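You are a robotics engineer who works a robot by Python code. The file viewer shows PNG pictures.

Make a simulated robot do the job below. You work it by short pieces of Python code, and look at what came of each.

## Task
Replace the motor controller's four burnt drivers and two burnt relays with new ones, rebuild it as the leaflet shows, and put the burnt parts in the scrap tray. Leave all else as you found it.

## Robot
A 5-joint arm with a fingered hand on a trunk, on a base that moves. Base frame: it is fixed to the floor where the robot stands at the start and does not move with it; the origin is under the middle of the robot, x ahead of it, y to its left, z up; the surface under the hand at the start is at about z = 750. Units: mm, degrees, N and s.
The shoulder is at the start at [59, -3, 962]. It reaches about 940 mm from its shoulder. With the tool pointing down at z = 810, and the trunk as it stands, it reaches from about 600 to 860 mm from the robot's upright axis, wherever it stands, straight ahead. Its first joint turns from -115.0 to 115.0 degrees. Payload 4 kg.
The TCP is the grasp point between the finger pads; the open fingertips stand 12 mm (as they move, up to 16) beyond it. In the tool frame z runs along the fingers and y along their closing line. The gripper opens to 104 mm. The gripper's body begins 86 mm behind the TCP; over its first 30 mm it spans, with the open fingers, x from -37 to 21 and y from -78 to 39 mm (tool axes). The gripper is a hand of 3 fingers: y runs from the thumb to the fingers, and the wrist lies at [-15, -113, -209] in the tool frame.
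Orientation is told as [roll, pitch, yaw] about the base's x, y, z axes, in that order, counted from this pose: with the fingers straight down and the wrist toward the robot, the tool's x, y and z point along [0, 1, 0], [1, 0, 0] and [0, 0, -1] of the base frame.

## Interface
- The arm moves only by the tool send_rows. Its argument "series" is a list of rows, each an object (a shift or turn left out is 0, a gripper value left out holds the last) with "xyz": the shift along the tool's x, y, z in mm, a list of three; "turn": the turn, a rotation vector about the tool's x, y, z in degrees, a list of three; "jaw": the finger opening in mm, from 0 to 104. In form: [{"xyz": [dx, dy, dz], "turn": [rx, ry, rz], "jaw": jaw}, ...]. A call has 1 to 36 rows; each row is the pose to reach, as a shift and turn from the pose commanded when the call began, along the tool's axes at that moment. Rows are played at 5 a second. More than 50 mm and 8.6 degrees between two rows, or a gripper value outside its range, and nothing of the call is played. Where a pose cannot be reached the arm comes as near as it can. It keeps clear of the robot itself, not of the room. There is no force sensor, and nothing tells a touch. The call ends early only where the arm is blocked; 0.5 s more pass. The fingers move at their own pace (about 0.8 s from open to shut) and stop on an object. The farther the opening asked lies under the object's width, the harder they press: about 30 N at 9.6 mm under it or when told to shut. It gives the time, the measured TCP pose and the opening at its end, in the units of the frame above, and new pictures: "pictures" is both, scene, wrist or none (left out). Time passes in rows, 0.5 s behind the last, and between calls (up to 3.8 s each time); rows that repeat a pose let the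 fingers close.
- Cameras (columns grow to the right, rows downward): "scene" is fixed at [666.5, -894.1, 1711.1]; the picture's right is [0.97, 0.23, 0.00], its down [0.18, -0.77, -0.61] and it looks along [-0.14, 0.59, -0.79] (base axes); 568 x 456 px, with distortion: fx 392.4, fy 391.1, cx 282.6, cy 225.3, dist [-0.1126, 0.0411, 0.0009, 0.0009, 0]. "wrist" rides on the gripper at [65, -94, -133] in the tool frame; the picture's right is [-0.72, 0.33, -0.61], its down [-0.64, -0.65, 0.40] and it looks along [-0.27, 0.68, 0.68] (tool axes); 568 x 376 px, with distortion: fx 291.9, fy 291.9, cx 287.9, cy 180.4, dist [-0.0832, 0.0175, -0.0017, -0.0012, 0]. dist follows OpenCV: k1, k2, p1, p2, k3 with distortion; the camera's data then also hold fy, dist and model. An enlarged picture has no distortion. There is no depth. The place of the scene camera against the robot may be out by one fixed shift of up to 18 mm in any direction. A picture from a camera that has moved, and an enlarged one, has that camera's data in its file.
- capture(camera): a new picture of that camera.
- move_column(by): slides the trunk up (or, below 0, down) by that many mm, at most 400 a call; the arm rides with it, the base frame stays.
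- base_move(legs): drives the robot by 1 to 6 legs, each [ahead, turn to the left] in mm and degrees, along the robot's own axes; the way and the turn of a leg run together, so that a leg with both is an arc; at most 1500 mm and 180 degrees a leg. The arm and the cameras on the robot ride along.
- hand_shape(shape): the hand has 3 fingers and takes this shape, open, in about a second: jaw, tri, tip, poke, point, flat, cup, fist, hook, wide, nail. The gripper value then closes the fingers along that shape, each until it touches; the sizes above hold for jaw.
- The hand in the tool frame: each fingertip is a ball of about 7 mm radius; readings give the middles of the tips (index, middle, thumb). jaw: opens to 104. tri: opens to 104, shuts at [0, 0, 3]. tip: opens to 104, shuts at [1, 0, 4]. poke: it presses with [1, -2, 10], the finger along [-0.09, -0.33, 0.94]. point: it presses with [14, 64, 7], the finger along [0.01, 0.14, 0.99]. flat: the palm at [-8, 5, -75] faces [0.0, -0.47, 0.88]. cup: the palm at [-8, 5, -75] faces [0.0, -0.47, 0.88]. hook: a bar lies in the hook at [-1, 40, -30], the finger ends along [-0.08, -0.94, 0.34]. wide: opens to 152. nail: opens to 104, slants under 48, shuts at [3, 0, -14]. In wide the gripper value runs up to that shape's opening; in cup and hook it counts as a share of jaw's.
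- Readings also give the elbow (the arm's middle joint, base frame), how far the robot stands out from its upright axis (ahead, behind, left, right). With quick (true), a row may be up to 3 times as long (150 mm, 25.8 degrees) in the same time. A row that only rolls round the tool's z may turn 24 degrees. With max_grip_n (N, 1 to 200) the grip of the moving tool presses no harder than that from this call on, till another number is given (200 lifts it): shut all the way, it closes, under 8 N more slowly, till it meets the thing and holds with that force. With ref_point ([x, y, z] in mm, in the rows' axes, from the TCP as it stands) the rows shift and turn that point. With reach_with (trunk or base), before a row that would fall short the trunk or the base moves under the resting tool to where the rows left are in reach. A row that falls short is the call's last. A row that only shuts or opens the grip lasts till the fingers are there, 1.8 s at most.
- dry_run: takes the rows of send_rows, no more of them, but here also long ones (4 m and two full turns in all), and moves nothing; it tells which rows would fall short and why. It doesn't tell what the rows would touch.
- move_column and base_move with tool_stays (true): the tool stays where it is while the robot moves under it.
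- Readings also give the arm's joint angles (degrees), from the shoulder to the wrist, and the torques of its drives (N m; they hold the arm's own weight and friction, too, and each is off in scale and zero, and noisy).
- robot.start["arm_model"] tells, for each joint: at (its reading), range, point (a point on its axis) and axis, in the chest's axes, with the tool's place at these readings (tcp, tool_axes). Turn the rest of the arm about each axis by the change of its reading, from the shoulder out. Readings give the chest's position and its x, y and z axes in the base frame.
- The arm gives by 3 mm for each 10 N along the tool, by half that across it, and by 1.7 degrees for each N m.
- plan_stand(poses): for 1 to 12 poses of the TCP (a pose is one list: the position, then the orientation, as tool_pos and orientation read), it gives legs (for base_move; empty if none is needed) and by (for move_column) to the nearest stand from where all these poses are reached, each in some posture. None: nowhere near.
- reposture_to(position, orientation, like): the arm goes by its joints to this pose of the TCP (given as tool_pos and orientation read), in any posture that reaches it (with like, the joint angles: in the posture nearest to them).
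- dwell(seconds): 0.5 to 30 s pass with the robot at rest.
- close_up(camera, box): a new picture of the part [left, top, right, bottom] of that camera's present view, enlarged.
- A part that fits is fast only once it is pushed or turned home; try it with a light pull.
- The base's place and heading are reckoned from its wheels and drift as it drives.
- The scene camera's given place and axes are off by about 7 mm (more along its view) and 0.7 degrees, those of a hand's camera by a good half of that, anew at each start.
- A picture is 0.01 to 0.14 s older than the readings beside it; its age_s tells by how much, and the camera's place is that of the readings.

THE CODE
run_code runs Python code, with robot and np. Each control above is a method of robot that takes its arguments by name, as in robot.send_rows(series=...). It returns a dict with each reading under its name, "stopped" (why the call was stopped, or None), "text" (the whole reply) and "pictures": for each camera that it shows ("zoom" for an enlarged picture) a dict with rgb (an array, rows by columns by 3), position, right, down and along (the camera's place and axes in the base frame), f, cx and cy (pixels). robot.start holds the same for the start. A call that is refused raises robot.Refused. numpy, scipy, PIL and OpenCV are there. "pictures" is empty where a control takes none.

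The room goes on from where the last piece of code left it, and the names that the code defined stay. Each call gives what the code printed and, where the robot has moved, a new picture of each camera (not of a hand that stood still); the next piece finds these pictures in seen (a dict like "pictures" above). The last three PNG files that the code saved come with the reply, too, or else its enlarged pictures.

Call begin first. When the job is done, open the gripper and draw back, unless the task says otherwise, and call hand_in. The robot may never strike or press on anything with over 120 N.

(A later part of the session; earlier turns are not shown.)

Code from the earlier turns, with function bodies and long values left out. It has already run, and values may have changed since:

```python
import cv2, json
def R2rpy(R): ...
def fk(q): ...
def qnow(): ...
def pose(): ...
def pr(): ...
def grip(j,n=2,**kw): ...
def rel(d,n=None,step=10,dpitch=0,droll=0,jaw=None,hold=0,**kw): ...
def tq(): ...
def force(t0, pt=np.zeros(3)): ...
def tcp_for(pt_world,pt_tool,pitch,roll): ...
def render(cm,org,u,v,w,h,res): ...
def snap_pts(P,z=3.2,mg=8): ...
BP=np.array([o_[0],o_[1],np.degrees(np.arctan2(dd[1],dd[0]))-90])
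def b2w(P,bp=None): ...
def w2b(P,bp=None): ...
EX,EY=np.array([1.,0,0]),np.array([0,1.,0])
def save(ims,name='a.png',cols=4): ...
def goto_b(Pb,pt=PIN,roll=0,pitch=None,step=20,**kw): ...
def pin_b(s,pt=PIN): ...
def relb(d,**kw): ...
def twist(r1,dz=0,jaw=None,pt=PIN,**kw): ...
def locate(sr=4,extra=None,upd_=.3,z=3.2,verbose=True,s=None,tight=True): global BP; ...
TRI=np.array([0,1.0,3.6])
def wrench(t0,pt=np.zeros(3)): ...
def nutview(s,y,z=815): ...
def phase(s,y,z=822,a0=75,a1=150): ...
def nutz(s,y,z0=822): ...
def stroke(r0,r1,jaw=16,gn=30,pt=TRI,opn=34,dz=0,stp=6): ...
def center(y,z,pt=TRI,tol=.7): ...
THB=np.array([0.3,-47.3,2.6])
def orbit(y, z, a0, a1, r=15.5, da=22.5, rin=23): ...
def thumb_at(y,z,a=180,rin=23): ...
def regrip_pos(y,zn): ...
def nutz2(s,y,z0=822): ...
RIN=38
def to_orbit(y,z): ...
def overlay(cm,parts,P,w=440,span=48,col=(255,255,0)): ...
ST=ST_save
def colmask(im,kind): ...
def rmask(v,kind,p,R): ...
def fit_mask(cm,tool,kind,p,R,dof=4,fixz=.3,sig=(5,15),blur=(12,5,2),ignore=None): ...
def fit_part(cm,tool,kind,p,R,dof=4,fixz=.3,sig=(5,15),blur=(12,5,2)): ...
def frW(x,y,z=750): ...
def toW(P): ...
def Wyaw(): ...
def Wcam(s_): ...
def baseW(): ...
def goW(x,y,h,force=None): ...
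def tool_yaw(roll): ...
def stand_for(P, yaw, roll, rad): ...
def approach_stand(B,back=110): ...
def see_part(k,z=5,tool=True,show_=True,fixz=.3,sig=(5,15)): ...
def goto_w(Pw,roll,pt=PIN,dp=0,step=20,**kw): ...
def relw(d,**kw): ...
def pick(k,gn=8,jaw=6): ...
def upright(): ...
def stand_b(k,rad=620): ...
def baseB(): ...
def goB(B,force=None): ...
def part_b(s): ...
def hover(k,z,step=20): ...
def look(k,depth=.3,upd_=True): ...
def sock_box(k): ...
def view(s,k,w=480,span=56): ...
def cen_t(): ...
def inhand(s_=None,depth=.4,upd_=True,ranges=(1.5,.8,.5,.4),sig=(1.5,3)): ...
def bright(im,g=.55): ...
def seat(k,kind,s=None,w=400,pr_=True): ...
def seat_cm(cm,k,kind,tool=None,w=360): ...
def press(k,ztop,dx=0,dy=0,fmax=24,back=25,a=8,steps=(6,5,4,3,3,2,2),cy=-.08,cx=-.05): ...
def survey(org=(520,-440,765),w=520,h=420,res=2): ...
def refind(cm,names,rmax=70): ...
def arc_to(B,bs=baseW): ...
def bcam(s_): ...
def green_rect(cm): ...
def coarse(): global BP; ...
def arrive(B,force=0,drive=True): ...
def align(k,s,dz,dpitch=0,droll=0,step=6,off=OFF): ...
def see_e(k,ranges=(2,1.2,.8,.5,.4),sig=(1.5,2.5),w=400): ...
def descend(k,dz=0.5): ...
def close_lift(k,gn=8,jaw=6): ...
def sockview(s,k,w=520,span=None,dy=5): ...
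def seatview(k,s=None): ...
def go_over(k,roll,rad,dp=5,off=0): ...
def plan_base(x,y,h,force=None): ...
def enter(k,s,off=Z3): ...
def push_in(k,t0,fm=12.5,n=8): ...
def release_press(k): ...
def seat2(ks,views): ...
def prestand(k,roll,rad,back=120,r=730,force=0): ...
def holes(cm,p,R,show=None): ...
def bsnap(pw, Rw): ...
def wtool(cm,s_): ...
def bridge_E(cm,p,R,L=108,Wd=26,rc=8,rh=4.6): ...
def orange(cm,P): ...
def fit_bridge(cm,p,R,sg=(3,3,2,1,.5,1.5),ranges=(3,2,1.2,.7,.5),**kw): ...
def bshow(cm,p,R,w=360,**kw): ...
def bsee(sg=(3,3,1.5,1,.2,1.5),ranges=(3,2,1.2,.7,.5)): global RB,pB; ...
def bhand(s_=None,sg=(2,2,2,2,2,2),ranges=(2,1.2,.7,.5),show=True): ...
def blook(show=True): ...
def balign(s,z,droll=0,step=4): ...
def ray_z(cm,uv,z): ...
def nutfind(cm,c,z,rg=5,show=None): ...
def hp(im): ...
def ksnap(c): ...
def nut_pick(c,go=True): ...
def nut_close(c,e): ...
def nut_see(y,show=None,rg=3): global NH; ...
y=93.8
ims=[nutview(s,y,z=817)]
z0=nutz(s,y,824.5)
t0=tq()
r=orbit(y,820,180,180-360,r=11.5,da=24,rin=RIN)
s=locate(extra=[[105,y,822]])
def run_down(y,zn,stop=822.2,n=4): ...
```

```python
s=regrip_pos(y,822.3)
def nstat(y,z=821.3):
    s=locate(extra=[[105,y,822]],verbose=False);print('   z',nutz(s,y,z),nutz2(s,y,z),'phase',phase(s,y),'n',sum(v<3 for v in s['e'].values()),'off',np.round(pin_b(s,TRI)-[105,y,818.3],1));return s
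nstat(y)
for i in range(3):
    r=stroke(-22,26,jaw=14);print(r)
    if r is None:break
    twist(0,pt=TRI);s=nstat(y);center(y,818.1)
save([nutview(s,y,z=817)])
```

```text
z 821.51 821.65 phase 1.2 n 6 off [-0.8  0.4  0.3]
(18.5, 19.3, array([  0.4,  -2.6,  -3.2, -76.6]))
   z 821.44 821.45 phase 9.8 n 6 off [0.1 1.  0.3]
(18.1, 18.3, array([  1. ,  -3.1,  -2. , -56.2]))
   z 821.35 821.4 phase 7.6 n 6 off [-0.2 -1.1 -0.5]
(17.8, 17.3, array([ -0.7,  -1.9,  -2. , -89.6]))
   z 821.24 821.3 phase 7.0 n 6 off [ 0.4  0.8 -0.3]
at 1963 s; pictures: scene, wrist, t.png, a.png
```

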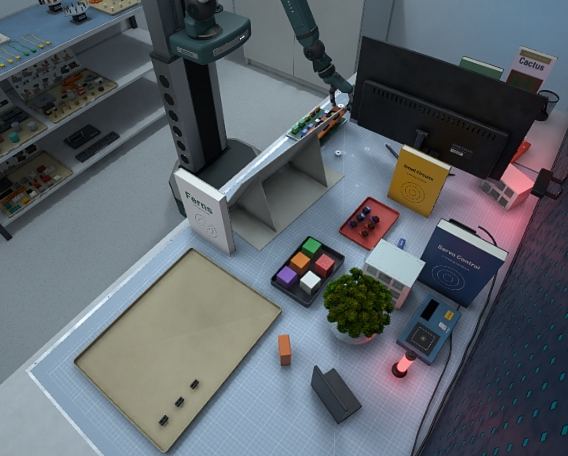

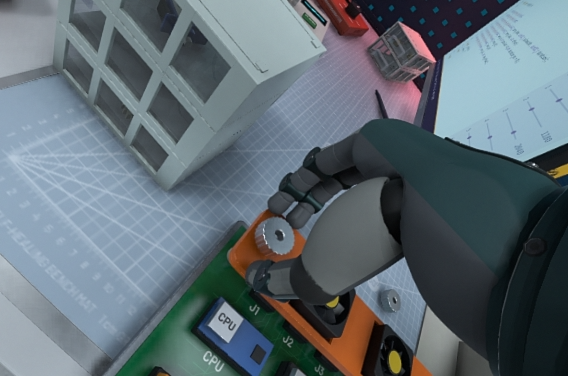

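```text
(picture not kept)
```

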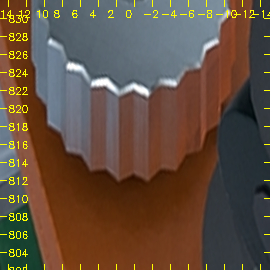

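```python
for i in range(3):
    r=stroke(-22,26,jaw=12);print(r)
    if r is None:break
    twist(0,pt=TRI);s=nstat(y);center(y,818)
save([nutview(s,y,z=817)])
```

```text
(18.7, 18.9, array([   2.8,   -7.2,   -0.6, -131.9]))
   z 821.0 821.1 phase 5.3 n 6 off [-0.1 -0.1 -0.5]
(18.0, 18.1, array([  -0.4,   -2.8,   -2.9, -104.1]))
   z 821.23 821.25 phase 2.2 n 6 off [-0.8 -0.6 -0.6]
(18.4, 18.6, array([   1.8,   -3.7,    1.3, -101. ]))
   z 821.23 821.05 phase 8.8 n 6 off [ 0.2  0.4 -0.2]
at 1988 s; pictures: scene, wrist, t.png, a.png
```

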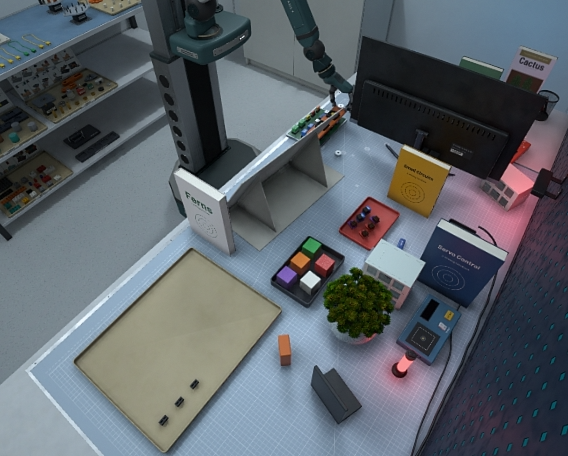

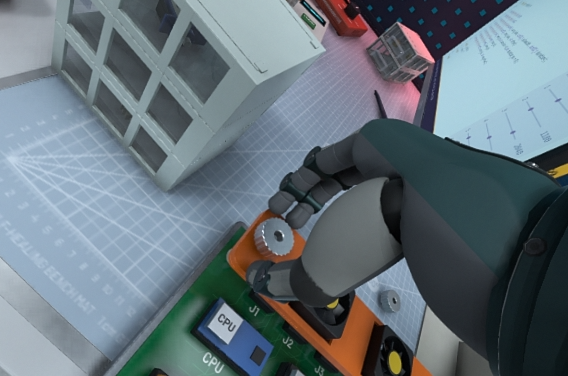

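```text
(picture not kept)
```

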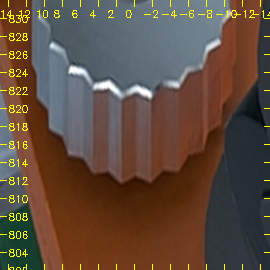

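```python
def mstroke(y,r0=-20,r1=25,jaw=12,gn=30,dr=9):
    twist(r0,pt=TRI);t0=tq();grip(jaw,6,max_grip_n=gn);out=[];tot=0;ph0=None
    for rl in np.arange(r0,r1+.1,dr):
        if rl>r0: twist(rl,pt=TRI)
        s=locate(extra=[[105,y,822]],verbose=False,upd_=0);ph=phase(s,y,z=821.7,a0=80,a1=140);F=wrench(t0,TRI)
        if ph0 is not None: tot+=(ph-ph0+11)%15-11
        ph0=ph;print('  roll %.0f yaw %.1f'%(rl,R2rpy(s['tool'][1])[2]),'phase',ph,'tot %.1f'%tot,np.round(F,1),ST['gripper_width'],'n',sum(v<3 for v in s['e'].values()))
        if np.linalg.norm(F[:2])>10:break
    grip(34,3);twist(0,pt=TRI);return tot
mstroke(y);s=nstat(y)
```

```text
roll -20 yaw 26.7 phase 7.2 tot 0.0 [ 1.   0.9  0.2 39.7] 20.3 n 6
  roll -11 yaw 19.4 phase 4.2 tot -3.0 [  1.    1.   -1.4 -18. ] 19.4 n 5
  roll -2 yaw 11.6 phase 10.2 tot -12.0 [  0.3   0.1   0.4 -55.5] 19.1 n 6
  roll 7 yaw 3.7 phase 2.2 tot -20.0 [   1.8    0.4   -1.4 -118.8] 18.7 n 6
  roll 16 yaw -4.0 phase 12.1 tot -25.1 [   0.7    1.2   -0.4 -125.3] 18.7 n 8
  roll 25 yaw -11.4 phase 2.5 tot -34.7 [   2.7   -0.5   -2.1 -153.9] 19.1 n 8
   z 820.72 820.8 phase 6.0 n 6 off [ 0.4  0.3 -0.7]
at 1997 s; pictures: scene, wrist, t.png
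```

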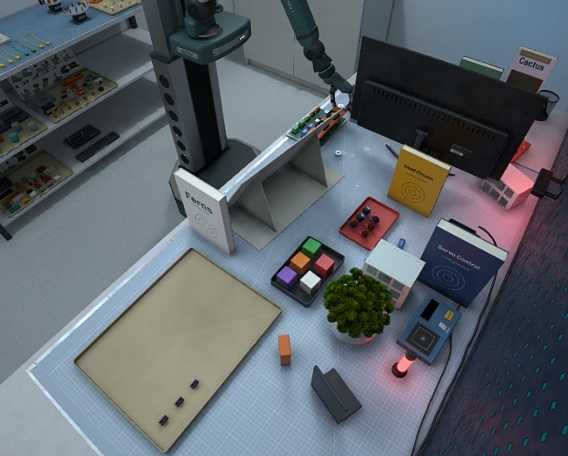

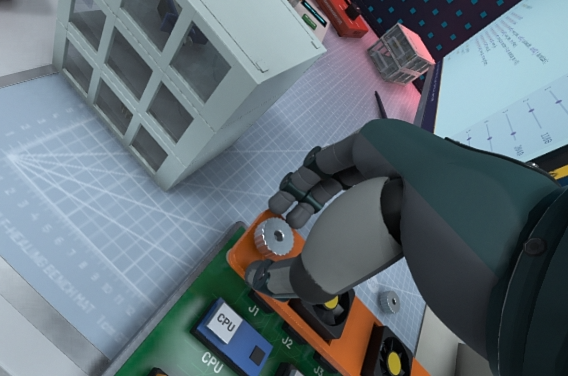

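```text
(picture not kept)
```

```python
for i in range(2):
    center(y,817.8);tot=mstroke(y,jaw=11);s=nstat(y,821)
    if tot>-15:break
```

```text
roll -20 yaw 26.6 phase 4.7 tot 0.0 [ 2.8  2.4 -0.  49.6] 18.3 n 6
  roll -11 yaw 19.2 phase 4.0 tot -0.7 [  1.9  -0.5   0.6 -26.1] 17.7 n 5
  roll -2 yaw 11.6 phase 13.9 tot -5.8 [   1.7    1.7    0.1 -198.6] 17.8 n 5
  roll 7 yaw 3.6 phase 8.7 tot -11.0 [   1.9    0.3    0.4 -144.6] 17.9 n 6
  roll 16 yaw -3.8 phase 14.4 tot -20.3 [   3.2    3.     1.8 -175.5] 18.6 n 8
  roll 25 yaw -11.4 phase 6.7 tot -28.0 [   1.9    1.4    0.1 -204.9] 17.9 n 8
   z 821.22 821.1 phase 9.2 n 6 off [ 0.7  0.8 -0.1]
  roll -20 yaw 26.8 phase 8.2 tot 0.0 [-1.8 -0.8 -1.7 50.4] 17.0 n 5
  roll -11 yaw 19.3 phase 8.4 tot 0.2 [ -2.3  -1.8   0.1 -55.4] 16.4 n 5
  roll -2 yaw 11.5 phase 7.6 tot -0.6 [  -2.3   -0.8   -0.6 -193. ] 16.5 n 6
  roll 7 yaw 3.8 phase 6.4 tot -1.8 [  -3.2    2.1    0.5 -163.5] 15.8 n 6
  roll 16 yaw -3.8 phase 0.6 tot -7.6 [  -1.1    2.6   -0.8 -190.7] 16.0 n 8
  roll 25 yaw -11.6 phase 0.5 tot -7.7 [  -3.5   -1.     0.1 -196.5] 16.8 n 8
   z 820.76 820.8 phase 3.9 n 6 off [-0.1 -0.7  0.3]
at 2018 s; pictures: scene, wrist, t.png
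```

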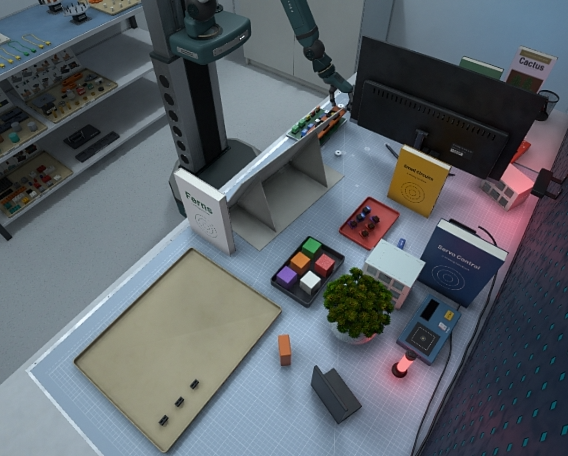

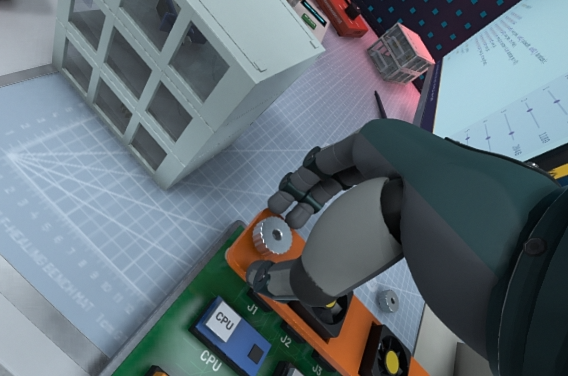

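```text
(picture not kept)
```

```python
for i in range(2):
    center(y,817.2);tot=mstroke(y,r0=-16,r1=20,jaw=8,gn=40);s=nstat(y,821)
    if tot>-4:break
```

```text
roll -16 yaw 22.9 phase 3.0 tot 0.0 [ -1.    8.1  -2.3 -35.1] 15.0 n 6
  roll -7 yaw 15.8 phase 2.1 tot -0.9 [ -1.4   6.    0.2 -10.6] 15.3 n 5
  roll 2 yaw 7.9 phase 2.2 tot -0.8 [  -1.2    5.8   -1.4 -120. ] 15.3 n 6
  roll 11 yaw 0.0 phase 2.4 tot -0.6 [  -1.     6.2   -1.5 -165.3] 15.4 n 7
  roll 20 yaw -7.4 phase 1.4 tot -1.6 [   0.1    6.9   -3.  -328.2] 15.6 n 8
   z 821.02 820.95 phase 4.1 n 6 off [-0.3  0.4 -1.5]
at 2028 s; pictures: scene, wrist, t.png
```

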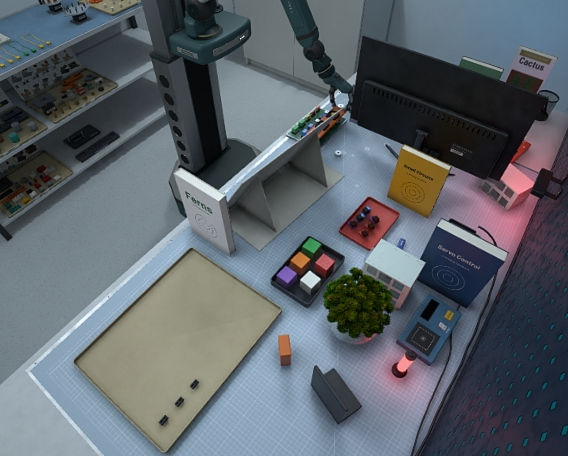

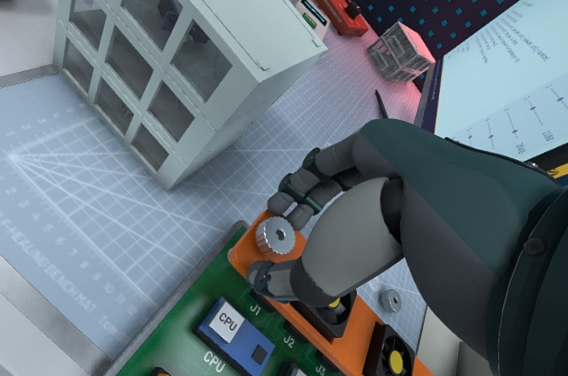

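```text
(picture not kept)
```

```python
center(y,817.6);tot=mstroke(y,r0=-24,r1=30,jaw=9,gn=40);s=nstat(y,821);save([nutview(s,y,z=817)])
```

```text
roll -24 yaw 30.2 phase 1.9 tot 0.0 [ -3.9  -0.9  -1.2 136.2] 13.7 n 5
  roll -15 yaw 22.9 phase 2.4 tot 0.5 [-2.1 -2.3 -1.2 46.1] 14.4 n 5
  roll -6 yaw 14.9 phase 1.9 tot 0.0 [  -2.8   -2.    -0.6 -153.6] 14.8 n 5
  roll 3 yaw 7.3 phase 13.7 tot -3.2 [  -4.1   -1.3    0.  -183.1] 14.3 n 6
  roll 12 yaw -0.5 phase 5.6 tot -11.3 [  -2.    -0.1   -0.7 -275.9] 14.8 n 7
  roll 21 yaw -8.1 phase 1.5 tot -15.4 [  -2.1    0.9   -0.3 -347.1] 14.8 n 8
  roll 30 yaw -15.6 phase 1.4 tot -15.5 [  -5.7   -3.9    0.1 -248.4] 15.2 n 8
   z 820.67 820.85 phase 4.2 n 6 off [ 0.6 -0.2 -0.5]
at 2039 s; pictures: scene, wrist, t.png, a.png
```

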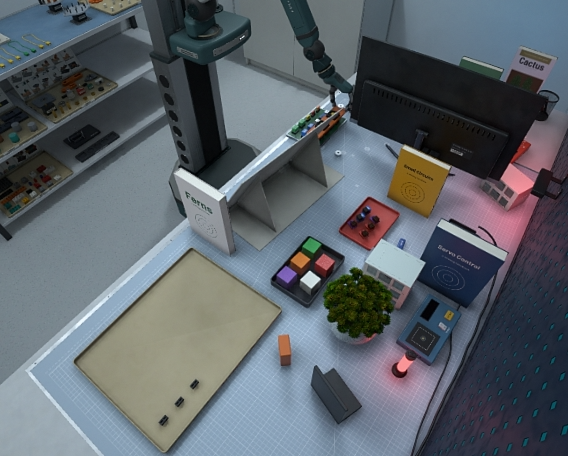

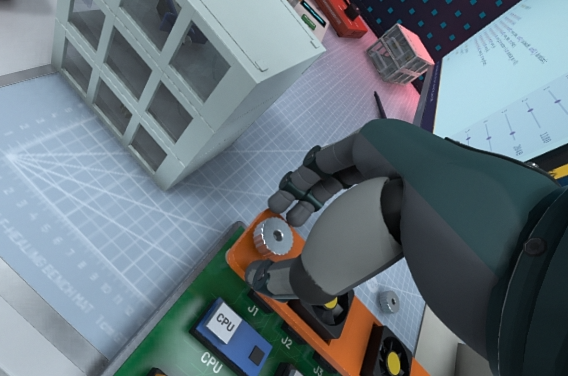

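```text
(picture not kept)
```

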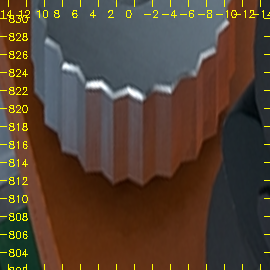

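```python
for i in range(3):
    center(y,817.6);tot=mstroke(y,r0=-24,r1=30,jaw=9,gn=40);s=nstat(y,821)
    if tot>-4:break
```

```text
roll -24 yaw 30.1 phase 1.7 tot 0.0 [-1.2  3.1 -0.3 55.3] 18.3 n 5
  roll -15 yaw 22.5 phase 3.2 tot 1.5 [  -1.2    2.4    1.  -106.2] 18.7 n 5
  roll -6 yaw 15.3 phase 3.0 tot 1.3 [   0.1    1.2    2.8 -158.3] 18.8 n 5
  roll 3 yaw 7.2 phase 1.4 tot -0.3 [   2.7    0.6    1.9 -267.1] 18.5 n 6
  roll 12 yaw -0.4 phase 12.8 tot -3.9 [   1.3   -1.2    3.5 -377.3] 18.9 n 7
  roll 21 yaw -8.1 phase 5.9 tot -10.8 [   0.8   -2.5    1.4 -454.3] 18.9 n 8
  roll 30 yaw -15.2 phase 0.1 tot -16.6 [  -0.1   -4.6   -0.5 -562.2] 19.5 n 8
   z 820.95 821.05 phase 2.8 n 6 off [-0.2 -0.2 -0.6]
  roll -24 yaw 30.1 phase 0.7 tot 0.0 [-2.3  0.9 -0.9 72.3] 15.1 n 5
  roll -15 yaw 22.8 phase 1.9 tot 1.2 [ -2.4  -2.5   0.8 -54.7] 15.0 n 5
  roll -6 yaw 15.1 phase 0.7 tot 0.0 [  -2.6   -2.1    1.6 -176.8] 15.3 n 5
  roll 3 yaw 7.3 phase 0.4 tot -0.3 [  -1.4   -1.9    1.2 -279.7] 15.3 n 6
  roll 12 yaw -0.5 phase 14.9 tot -0.8 [  -2.8    2.8    0.7 -275.6] 15.5 n 7
  roll 21 yaw -8.1 phase 13.2 tot -2.5 [  -4.     4.2    1.5 -438. ] 15.9 n 8
  roll 30 yaw -15.7 phase 13.6 tot -2.1 [  -4.9   -3.4   -1.9 -289.7] 16.9 n 8
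   z 820.82 820.75 phase 14.5 n 6 off [ 0.6 -0.5 -0.1]
at 2061 s; pictures: scene, wrist, t.png
```

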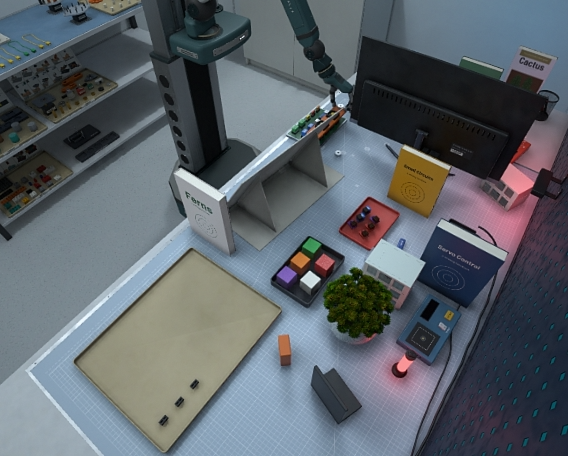

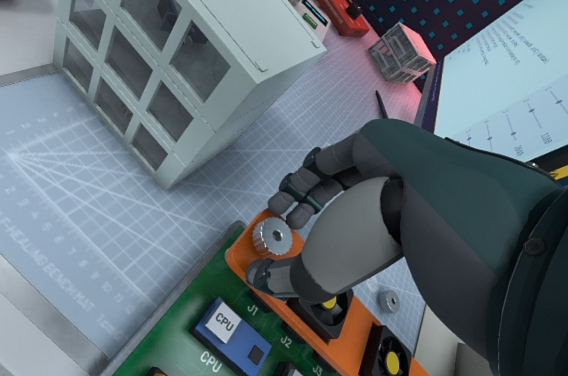

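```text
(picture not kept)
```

```python
rel([0,0,45],step=10,jaw=38);goto_b([92,93.8,868],TRI);goto_b([92,-84,868],TRI);s=locate(upd_=.7)
c,e=nut_pick([205.5,-84.5])
```

```text
loc n=14/14 med 0.38 tool_b [87.93, -82.02, 876.01] rpy [0.09, -0.1, -8.5] BP_T [602.8 534.4] 8.60
[205.7 -85.3 764. ] [  0.3   0.1 -29.8]
[206.8 -86.  764. ] [  0.8  -0.1 -18.1] [-1.  -0.2  1. ]
[204.9 -85.6 764. ] [-1.5  0.6  0.1] [-0.3 -0.3  0.7]
at 2071 s; pictures: scene, wrist, t.png, a.png
```

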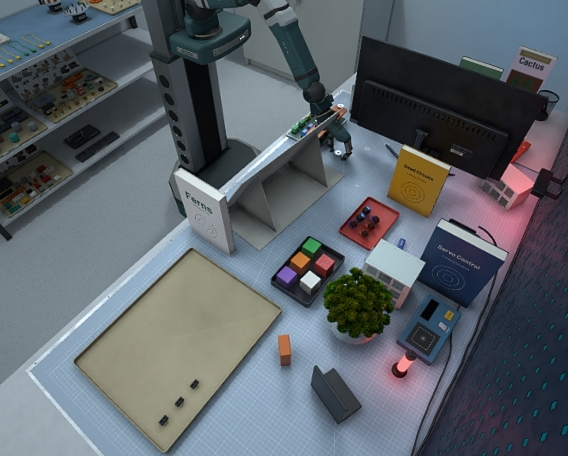

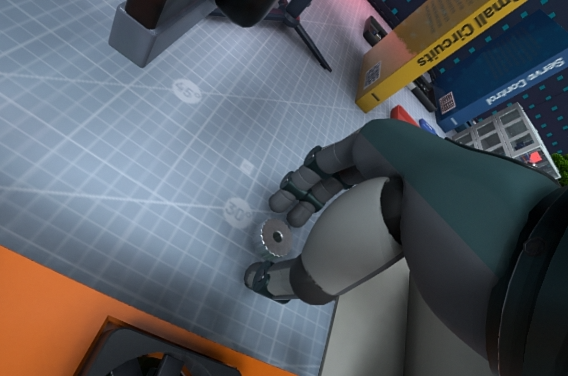

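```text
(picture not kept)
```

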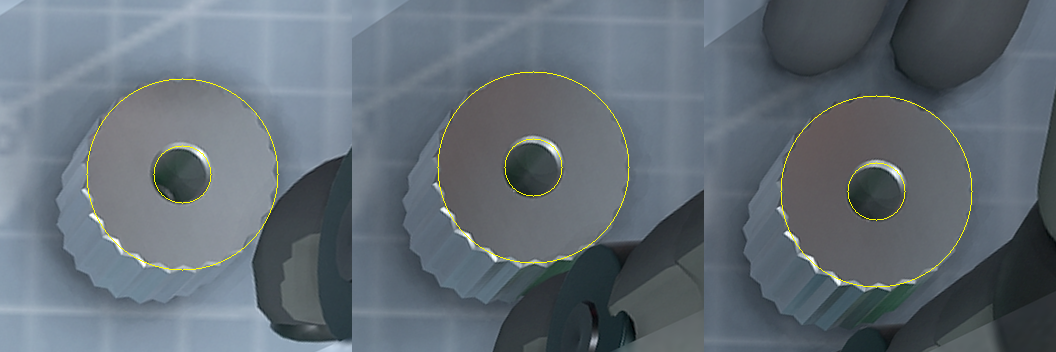

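```python
NH=nut_close(c,e*[1,1,0]+[0,0,-.3]);print(NH);assert 17<ST['gripper_width']<23
y=-93.8
goto_b([205,-85,868],NH,step=15);goto_b([105,y,868],NH,step=20);goto_b([105,y,845],NH,step=10)
ims=[];s=nut_see(y,ims);relb(np.array([105,y,834.5])-s['nut'],step=5,hold=1);s=nut_see(y,ims);save(ims)
```

```text
[ 0.8 -0.  -1. ] 17.6 [[9.1, 14.6, 3.9], [-9.4, 13.6, 3.7], [0.6, -19.4, 2.6]]
[203.1 -87.7 764. ] nut top in tool [-0.9 -0.5  0.5]
after lift [ 0.5 -0.1  0. ] 17.8
[-1.  -0.   0.5]
  nut top [-1.39, -0.29, 23.59] NH [-0.3, -1.0, 0.5] n 8 rpy [0.2, 0.1, -9.6] w 17.8
  nut top [0.02, 0.15, 12.27] NH [-0.9, -0.7, 0.5] n 7 rpy [0.2, 0.2, -9.5] w 18.1
at 2081 s; pictures: scene, wrist, t.png, a.png
```

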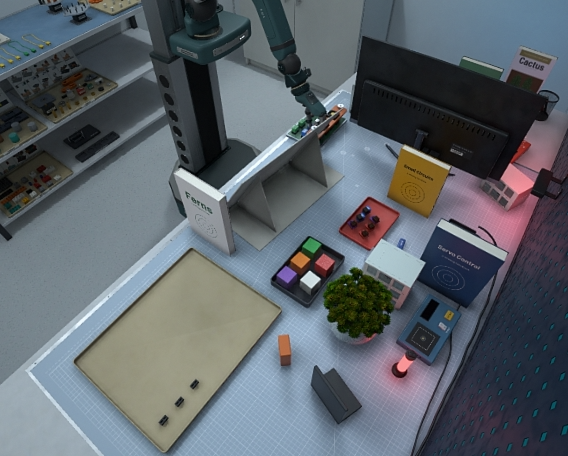

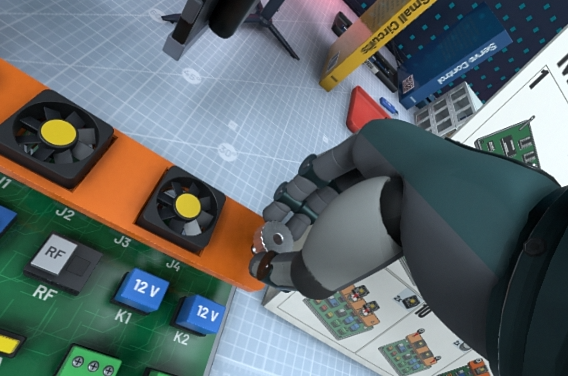

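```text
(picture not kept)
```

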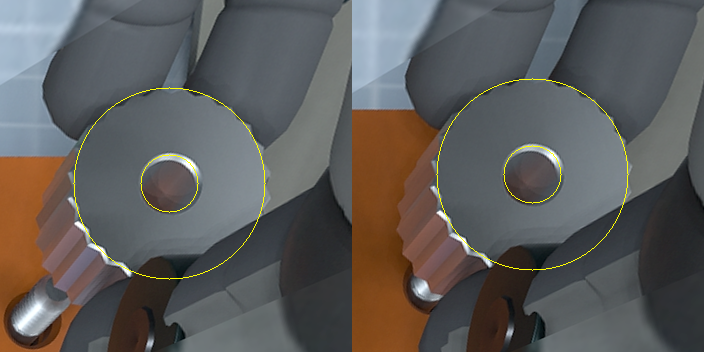

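```python
def repitch(dp,pt,dr=0):
    q=qnow();a,b=pr();P0,R0_=fk(q);p1,_=tcp_for(P0+R0_@pt,pt,a+dp,b+dr);return rel(p1-P0,dpitch=dp,droll=dr,hold=1)
def big(s,w=36):
    im=bright(render(s['zoom'],s['nut'],-EY,EX,w,w,14),.75);c=int(w*7)
    for r in (3.7,12.1): cv2.circle(im,(c,c),int(14*r),(255,255,0),1)
    return im
a=big(s);rel([0,0,2]);repitch(-4,NH);s=nut_see(y);save([a,big(s)])
```

```text
nut top [0.44, 0.94, 15.09] NH [0.0, -0.6, 0.5] n 7 rpy [0.1, -3.8, -9.5] w 16.1
at 2083 s; pictures: scene, wrist, t.png, a.png
```

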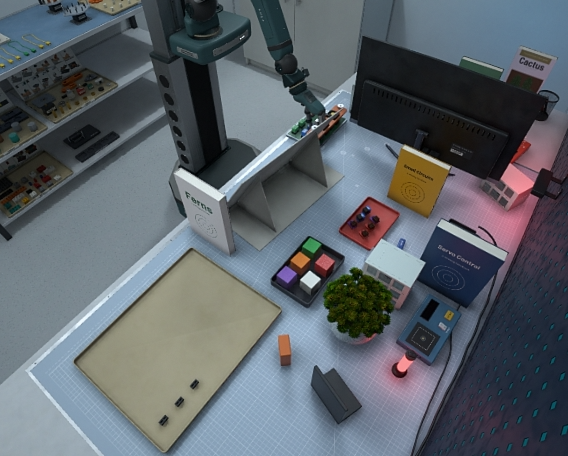

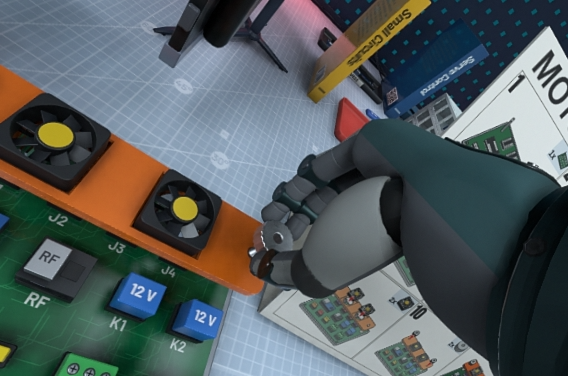

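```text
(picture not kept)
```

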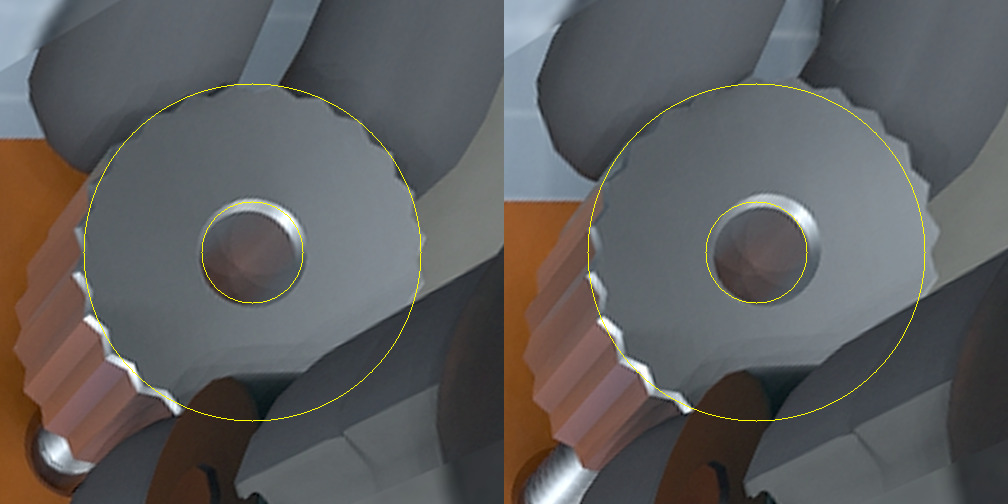

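```python
NH=NH+np.array([-.7,.3,0]);repitch(0,NH,dr=6);s=nut_see(y);save([big(s)]);print(ST['fingertips'])
```

```text
nut top [0.73, 0.16, 14.49] NH [-0.5, -0.1, 0.5] n 7 rpy [3.9, -3.5, -14.6] w 17.1
[[8.2, 14.7, 3.9], [-7.9, 14.4, 3.7], [-0.4, -19.0, 2.9]]
at 2084 s; pictures: scene, wrist, t.png, a.png
```

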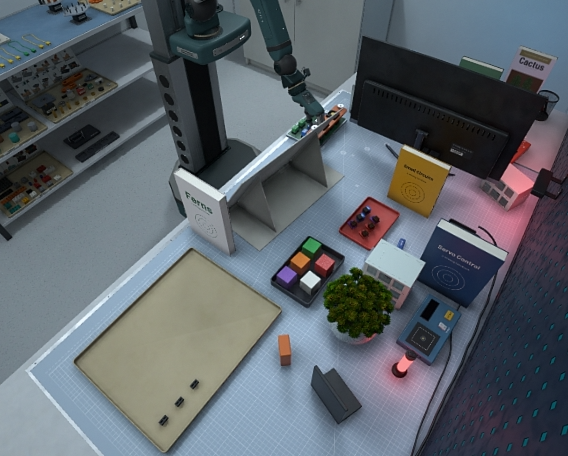

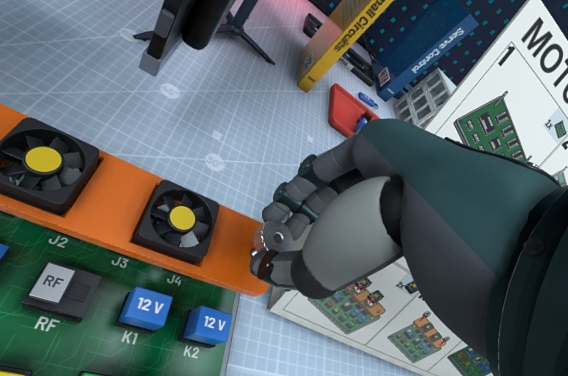

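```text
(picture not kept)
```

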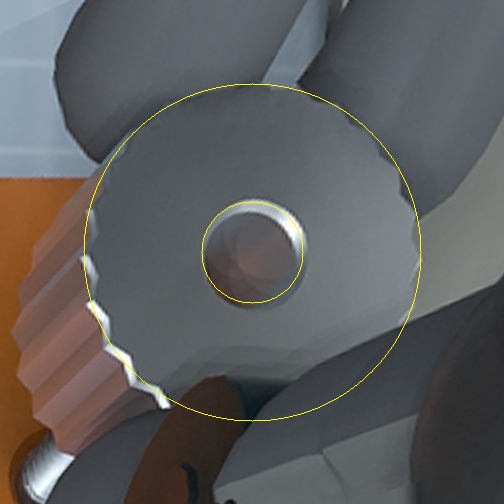

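```python
relb(np.array([105,y,833.5])-s['nut'],hold=1);s=nut_see(y);ims=[big(s)]
t0=tq();e=np.array([105,y,0])-s['nut'];relb([e[0]*.7,e[1]*.7,-2],hold=1);print(force(t0,TRI))
for i in range(6):
    rel([0,0,-1.5]);F=force(t0,TRI);print(F,ST['tool_pos'][2])
    if F[2]<-2.5:break
s=nut_see(y);ims+=[big(s),nutview(s,y,z=817)];save(ims)
```

```text
nut top [-0.04, -0.41, 11.9] NH [-0.6, -0.0, 0.5] n 7 rpy [3.9, -3.6, -14.6] w 18.0
[-0.3  0.2  0.5]
[-0.  0.  0.] 829.7
[ 0.2  0.5 -0.9] 829.4
[-1.   0.5  1.1] 827.1
[-1.6  0.9  1.1] 824.5
[-1.5  0.3 -0.6] 824.0
[-2.   0.6 -3.4] 825.8
  nut top [0.97, -0.94, 2.26] NH [-0.9, 0.8, 0.6] n 7 rpy [3.9, -3.8, -14.6] w 18.5
at 2091 s; pictures: scene, wrist, t.png, a.png
```

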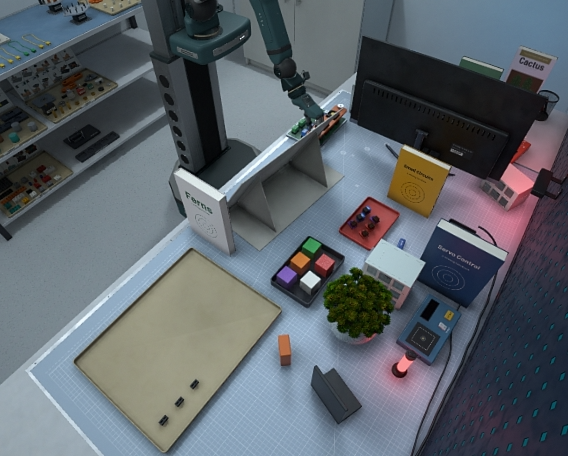

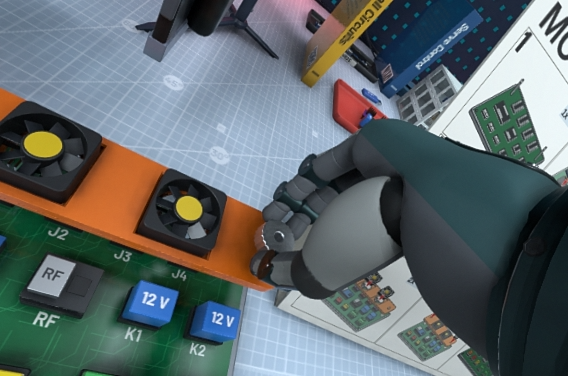

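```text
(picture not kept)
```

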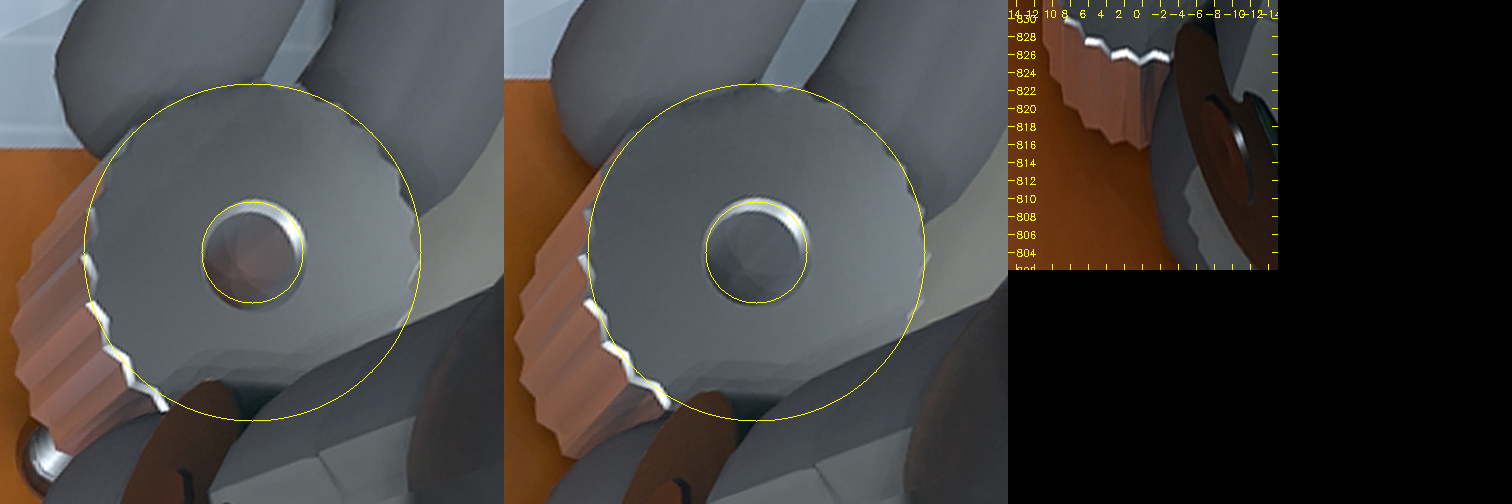

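```python
twist(18,pt=TRI);print(wrench(t0,TRI),ST['gripper_width']);grip(36,3);goto_b([105,y,822],TRI,step=5);center(y,821.3)
s=locate(extra=[[105,y,822]]);print(nutz(s,y,825),nutz2(s,y,825));ims=[nutview(s,y,z=817)];print(nutfind(s['cb'],[105,y],826,show=ims))
for i in range(4):
    r=stroke(-26,24,dz=-.5);print(r)
    if r is None:break
    rel([0,0,.5])
s=center(y,821.3);s=locate(extra=[[105,y,822]]);print(nutz(s,y,825),nutz2(s,y,825));ims+=[nutview(s,y,z=817)];print(nutfind(s['cb'],[105,y],825.6,show=ims));save(ims)
```

```text
[ -0.8   0.9  -2.4 -40.8] 16.3
loc n=8/8 med 0.28 tool_b [104.28, -93.65, 824.48] rpy [0.2, 0.3, -9.8] BP_T [603.2 533.5] 8.68
824.63 824.95
[104.8 -93.8 826. ]
(20.3, 20.0, array([  0.7,  -2.8,  -1.1, -38.8]))
(20.0, 19.3, array([ -0.1,  -1.4,  -1.7, -38.3]))
(19.9, 19.7, array([ 3.5, -2.3, -1.3, 34. ]))
(17.6, 18.1, array([-1.4,  0.1, -2.4, 19.6]))
loc n=8/8 med 0.33 tool_b [104.47, -93.68, 824.63] rpy [-0.05, 0.33, -9.25] BP_T [603.2 533.5] 8.63
824.37 824.65
[104.9 -93.9 825.6]
at 2129 s; pictures: scene, wrist, t.png, a.png
```

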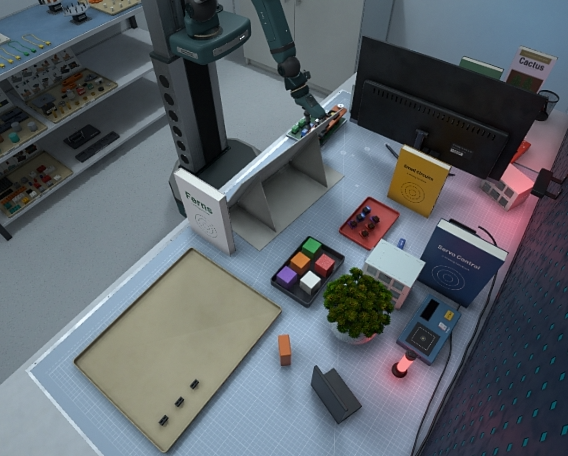

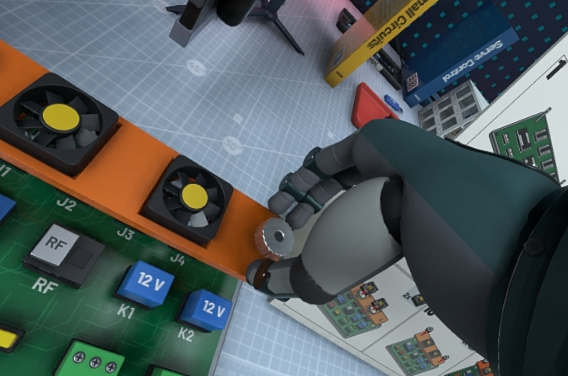

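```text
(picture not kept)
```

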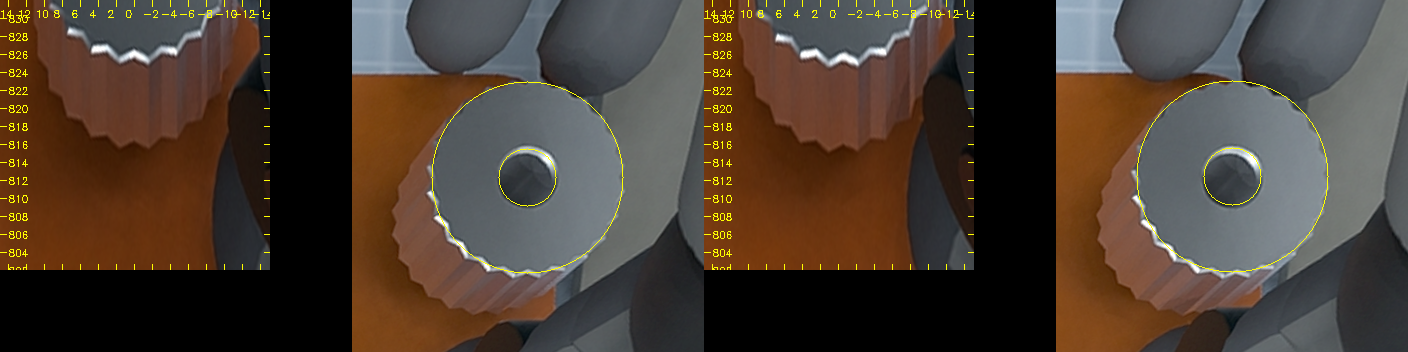

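```python
rel([0,0,22],jaw=40);goto_b([105,y,846],TRI,roll=-10);grip(80,1);goto_b([105-RIN,y,840],THB,roll=-10);goto_b([105-RIN,y,820],THB,roll=-10,step=10)
zn=run_down(y,824.5,n=1)
```

```text
None 823.69 823.95 8 [ 0.5 -1.9  0.1]
at 2139 s; pictures: scene, wrist, t.png, a.png
```

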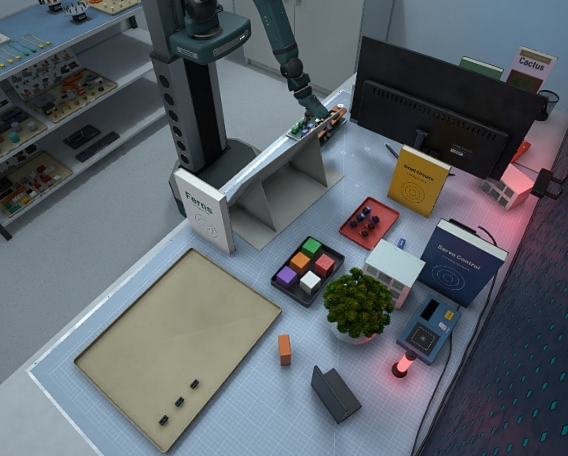

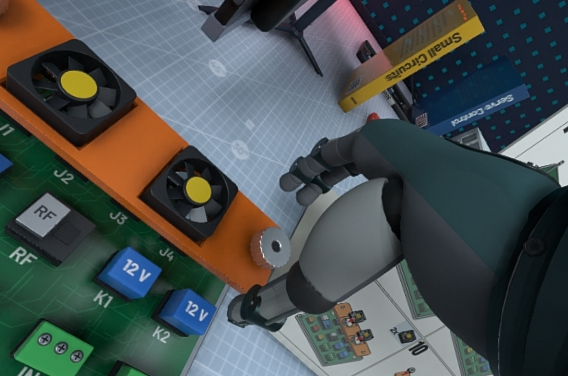

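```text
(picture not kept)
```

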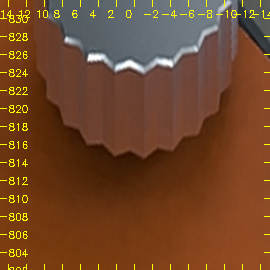

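```python
zn=run_down(y,zn,stop=822.0,n=4)
```

```text
None 823.05 823.37 8 [-1.   0.7  1.2]
None 822.35 822.61 8 [-0.9 -0.1  0.4]
None 821.46 821.73 8 [-0.3  0.8 -0.1]
at 2153 s; pictures: scene, wrist, t.png, a.png
```

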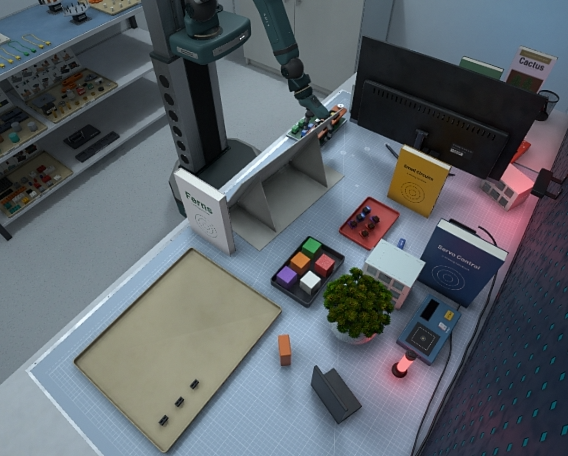

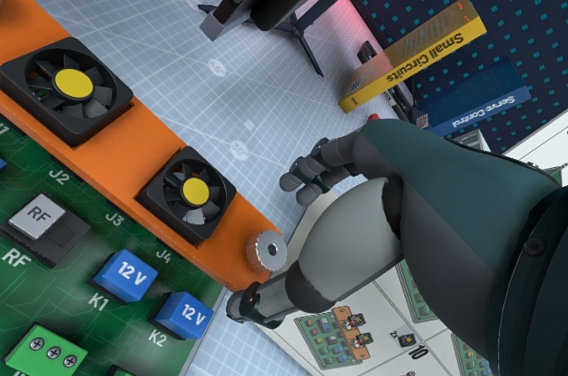

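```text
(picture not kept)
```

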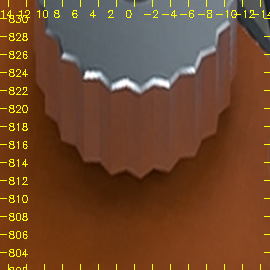

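```python
rel([0,0,22]);grip(36,2);goto_b([105,y,841],TRI);goto_b([105,y,818.3],TRI,step=8);center(y,818.3);s=nstat(y)
for i in range(5):
    r=stroke(-24,24,jaw=13);print(r)
    if r is None:break
    twist(0,pt=TRI);s=nstat(y);center(y,818)
    if r[2][3]<-170:break
```

```text
z 821.38 821.65 phase 4.5 n 8 off [ 0.1 -0.6 -0. ]
(19.8, 20.4, array([  2.5,  -6.4,   3.9, -15. ]))
   z 821.29 821.65 phase 13.1 n 8 off [-0.2 -0.2  0.6]
(17.3, 17.8, array([-1.6, -3.1,  1.5, 91.2]))
   z 821.23 821.55 phase 9.5 n 8 off [-0.4 -0.6 -0.1]
(20.0, 20.1, array([  3.8,  -2.6,   1.5, -33.1]))
   z 821.1 821.4 phase 9.1 n 8 off [ 0.6 -0.2  0.4]
(15.8, 14.1, array([2.1, 4.7, 1. , 4. ]))
   z 821.12 821.45 phase 3.6 n 8 off [-0.4  0.1 -1.1]
(19.4, 19.5, array([  2.2,  -5.9,  -1.5, -17.6]))
   z 820.97 821.35 phase 3.3 n 8 off [-0.4  0.6 -0.2]
at 2202 s; pictures: scene, wrist, t.png
```

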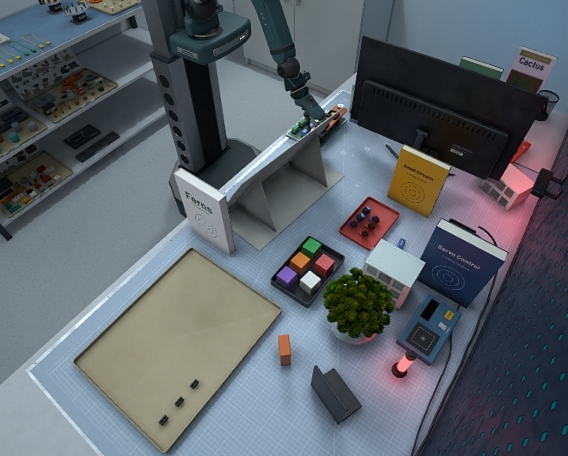

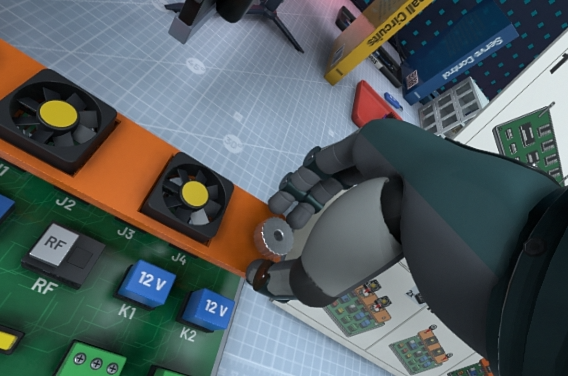

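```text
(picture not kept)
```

```python
for i in range(3):
    center(y,817.8);tot=mstroke(y,r0=-24,r1=30,jaw=11,gn=35);s=nstat(y,821)
    if tot>-10:break
```

```text
roll -24 yaw 11.3 phase 0.9 tot 0.0 [ -1.4  -0.3   2.4 -53.8] 12.2 n 12
  roll -15 yaw 3.4 phase 11.1 tot -4.8 [  0.2   2.2   0.1 -27. ] 10.3 n 11
  roll -6 yaw -4.3 phase 14.8 tot -1.1 [ 1.1 -0.1  2.5 65.7] 10.1 n 9
  roll 3 yaw -12.0 phase 14.1 tot -1.8 [ 1.5  0.6  3.3 -4.6] 10.3 n 7
  roll 12 yaw -19.5 phase 12.5 tot -3.4 [ 0.1  1.5  4.5 63.4] 10.3 n 7
  roll 21 yaw -27.4 phase 4.0 tot -11.9 [ 2.  -0.1  1.6 90.7] 10.4 n 7
  roll 30 yaw -34.5 phase 14.8 tot -16.1 [ 2.3  3.5 -0.5 64.6] 11.7 n 6
   z 821.01 821.35 phase 0.1 n 8 off [ 0.4 -0.6 -0.8]
  roll -24 yaw 11.3 phase 14.3 tot 0.0 [ -0.8  -1.   -1.5 -61.9] 13.1 n 12
  roll -15 yaw 3.6 phase 9.6 tot -4.7 [-1.6 -1.2  2.2 -7.1] 11.4 n 11
  roll -6 yaw -4.3 phase 7.5 tot -6.8 [ -0.7   0.1   1.3 -30.1] 9.6 n 9
  roll 3 yaw -11.7 phase 7.2 tot -7.1 [-2.2 -1.   4.4 73.7] 9.0 n 7
  roll 12 yaw -19.9 phase 7.4 tot -6.9 [-2.6  0.4  3.5 38.8] 10.7 n 7
  roll 21 yaw -27.0 phase 9.1 tot -5.2 [-2.3  1.1  1.1 35.6] 10.0 n 7
  roll 30 yaw -34.9 phase 5.6 tot -8.7 [ -1.4   2.3   0.4 113.7] 10.3 n 6
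   z 820.98 821.27 phase 5.7 n 8 off [0.2 0.1 0.2]
at 2226 s; pictures: scene, wrist, t.png
```

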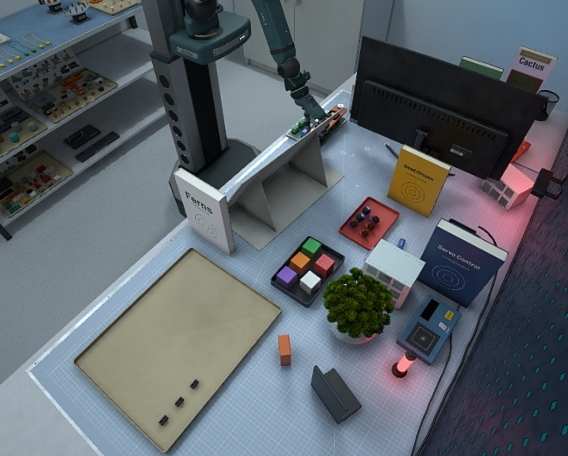

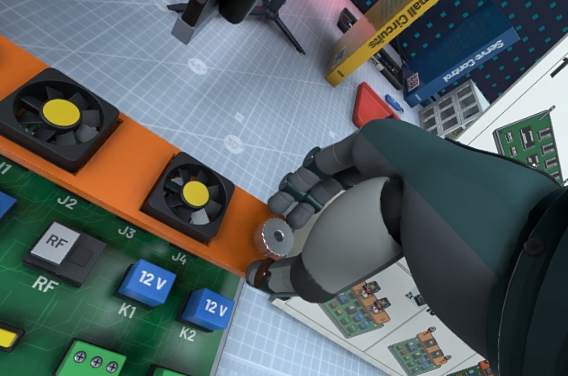

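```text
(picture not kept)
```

```python
center(y,817.8);twist(-24,pt=TRI);print(ST['fingertips']);t0=tq();ims=[]
def gview():
    s=locate(extra=[[105,y,822]],verbose=False,upd_=0);pt_,Rt=s['tool'];T=np.array([pt_+Rt@f-[105,y,822] for f in ST['fingertips']])
    print(ST['gripper_width'],ST['fingertips'],'\n   r',np.round(np.linalg.norm(T[:,:2],axis=1),1),'ang',np.round(np.degrees(np.arctan2(T[:,1],T[:,0]))),'z',np.round(T[:,2],1),np.round(wrench(t0,TRI),1))
    z_=snap_pts(np.array([b2w([105,y,818])]),z=5,mg=30);return bright(overlay(dict(s['cb'],rgb=z_['rgb']),[],np.array([105,y,818.]),w=400,span=70)[0],.7)
ims.append(gview());grip(17,6,max_grip_n=35);ims.append(gview());grip(11,5);ims.append(gview());save(ims)
```

```text
[[9.3, 24.4, 4.2], [-9.1, 23.6, 4.4], [-0.5, -25.0, 2.8]]
31.2 [[9.3, 24.4, 4.2], [-9.1, 23.6, 4.4], [-0.5, -25.0, 2.8]] 
   r [25.8 24.9 25.3] ang [  32.   -9. -169.] z [-5.9 -1.4 -2. ] [0. 0. 0. 0.]
17.2 [[8.2, 14.0, 3.2], [-9.5, 15.6, 3.7], [-0.1, -13.2, 3.1]] 
   r [14.8 16.7 14.8] ang [  44.  -22. -169.] z [-4.8 -0.7 -2.5] [  1.7   0.1   0.9 -75.3]
12.8 [[8.9, 13.0, 3.6], [-9.5, 14.7, 2.8], [-0.6, -11.8, 3.1]] 
   r [14.5 15.6 13.4] ang [  49.  -22. -169.] z [-5.1  0.4 -2.2] [  0.7  -0.2   2.6 -25.4]
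at 2231 s; pictures: scene, wrist, t.png, a.png
```

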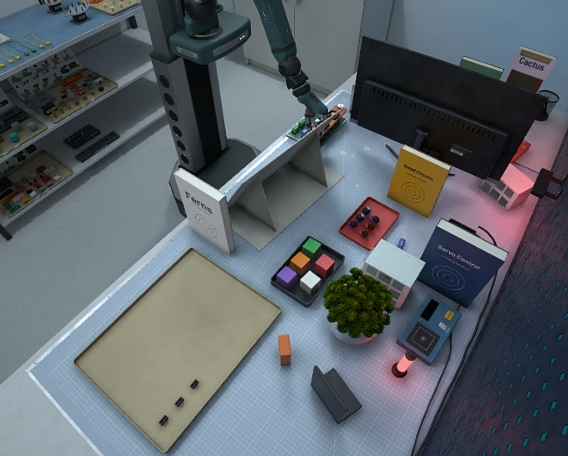

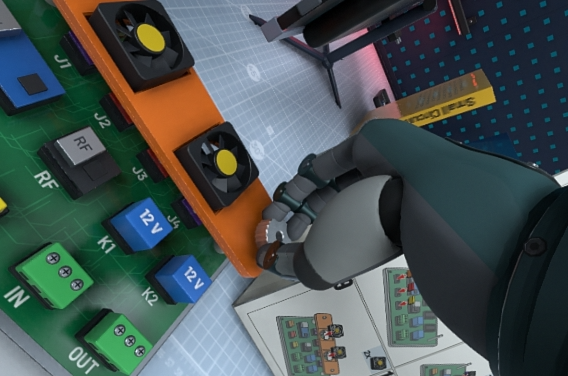

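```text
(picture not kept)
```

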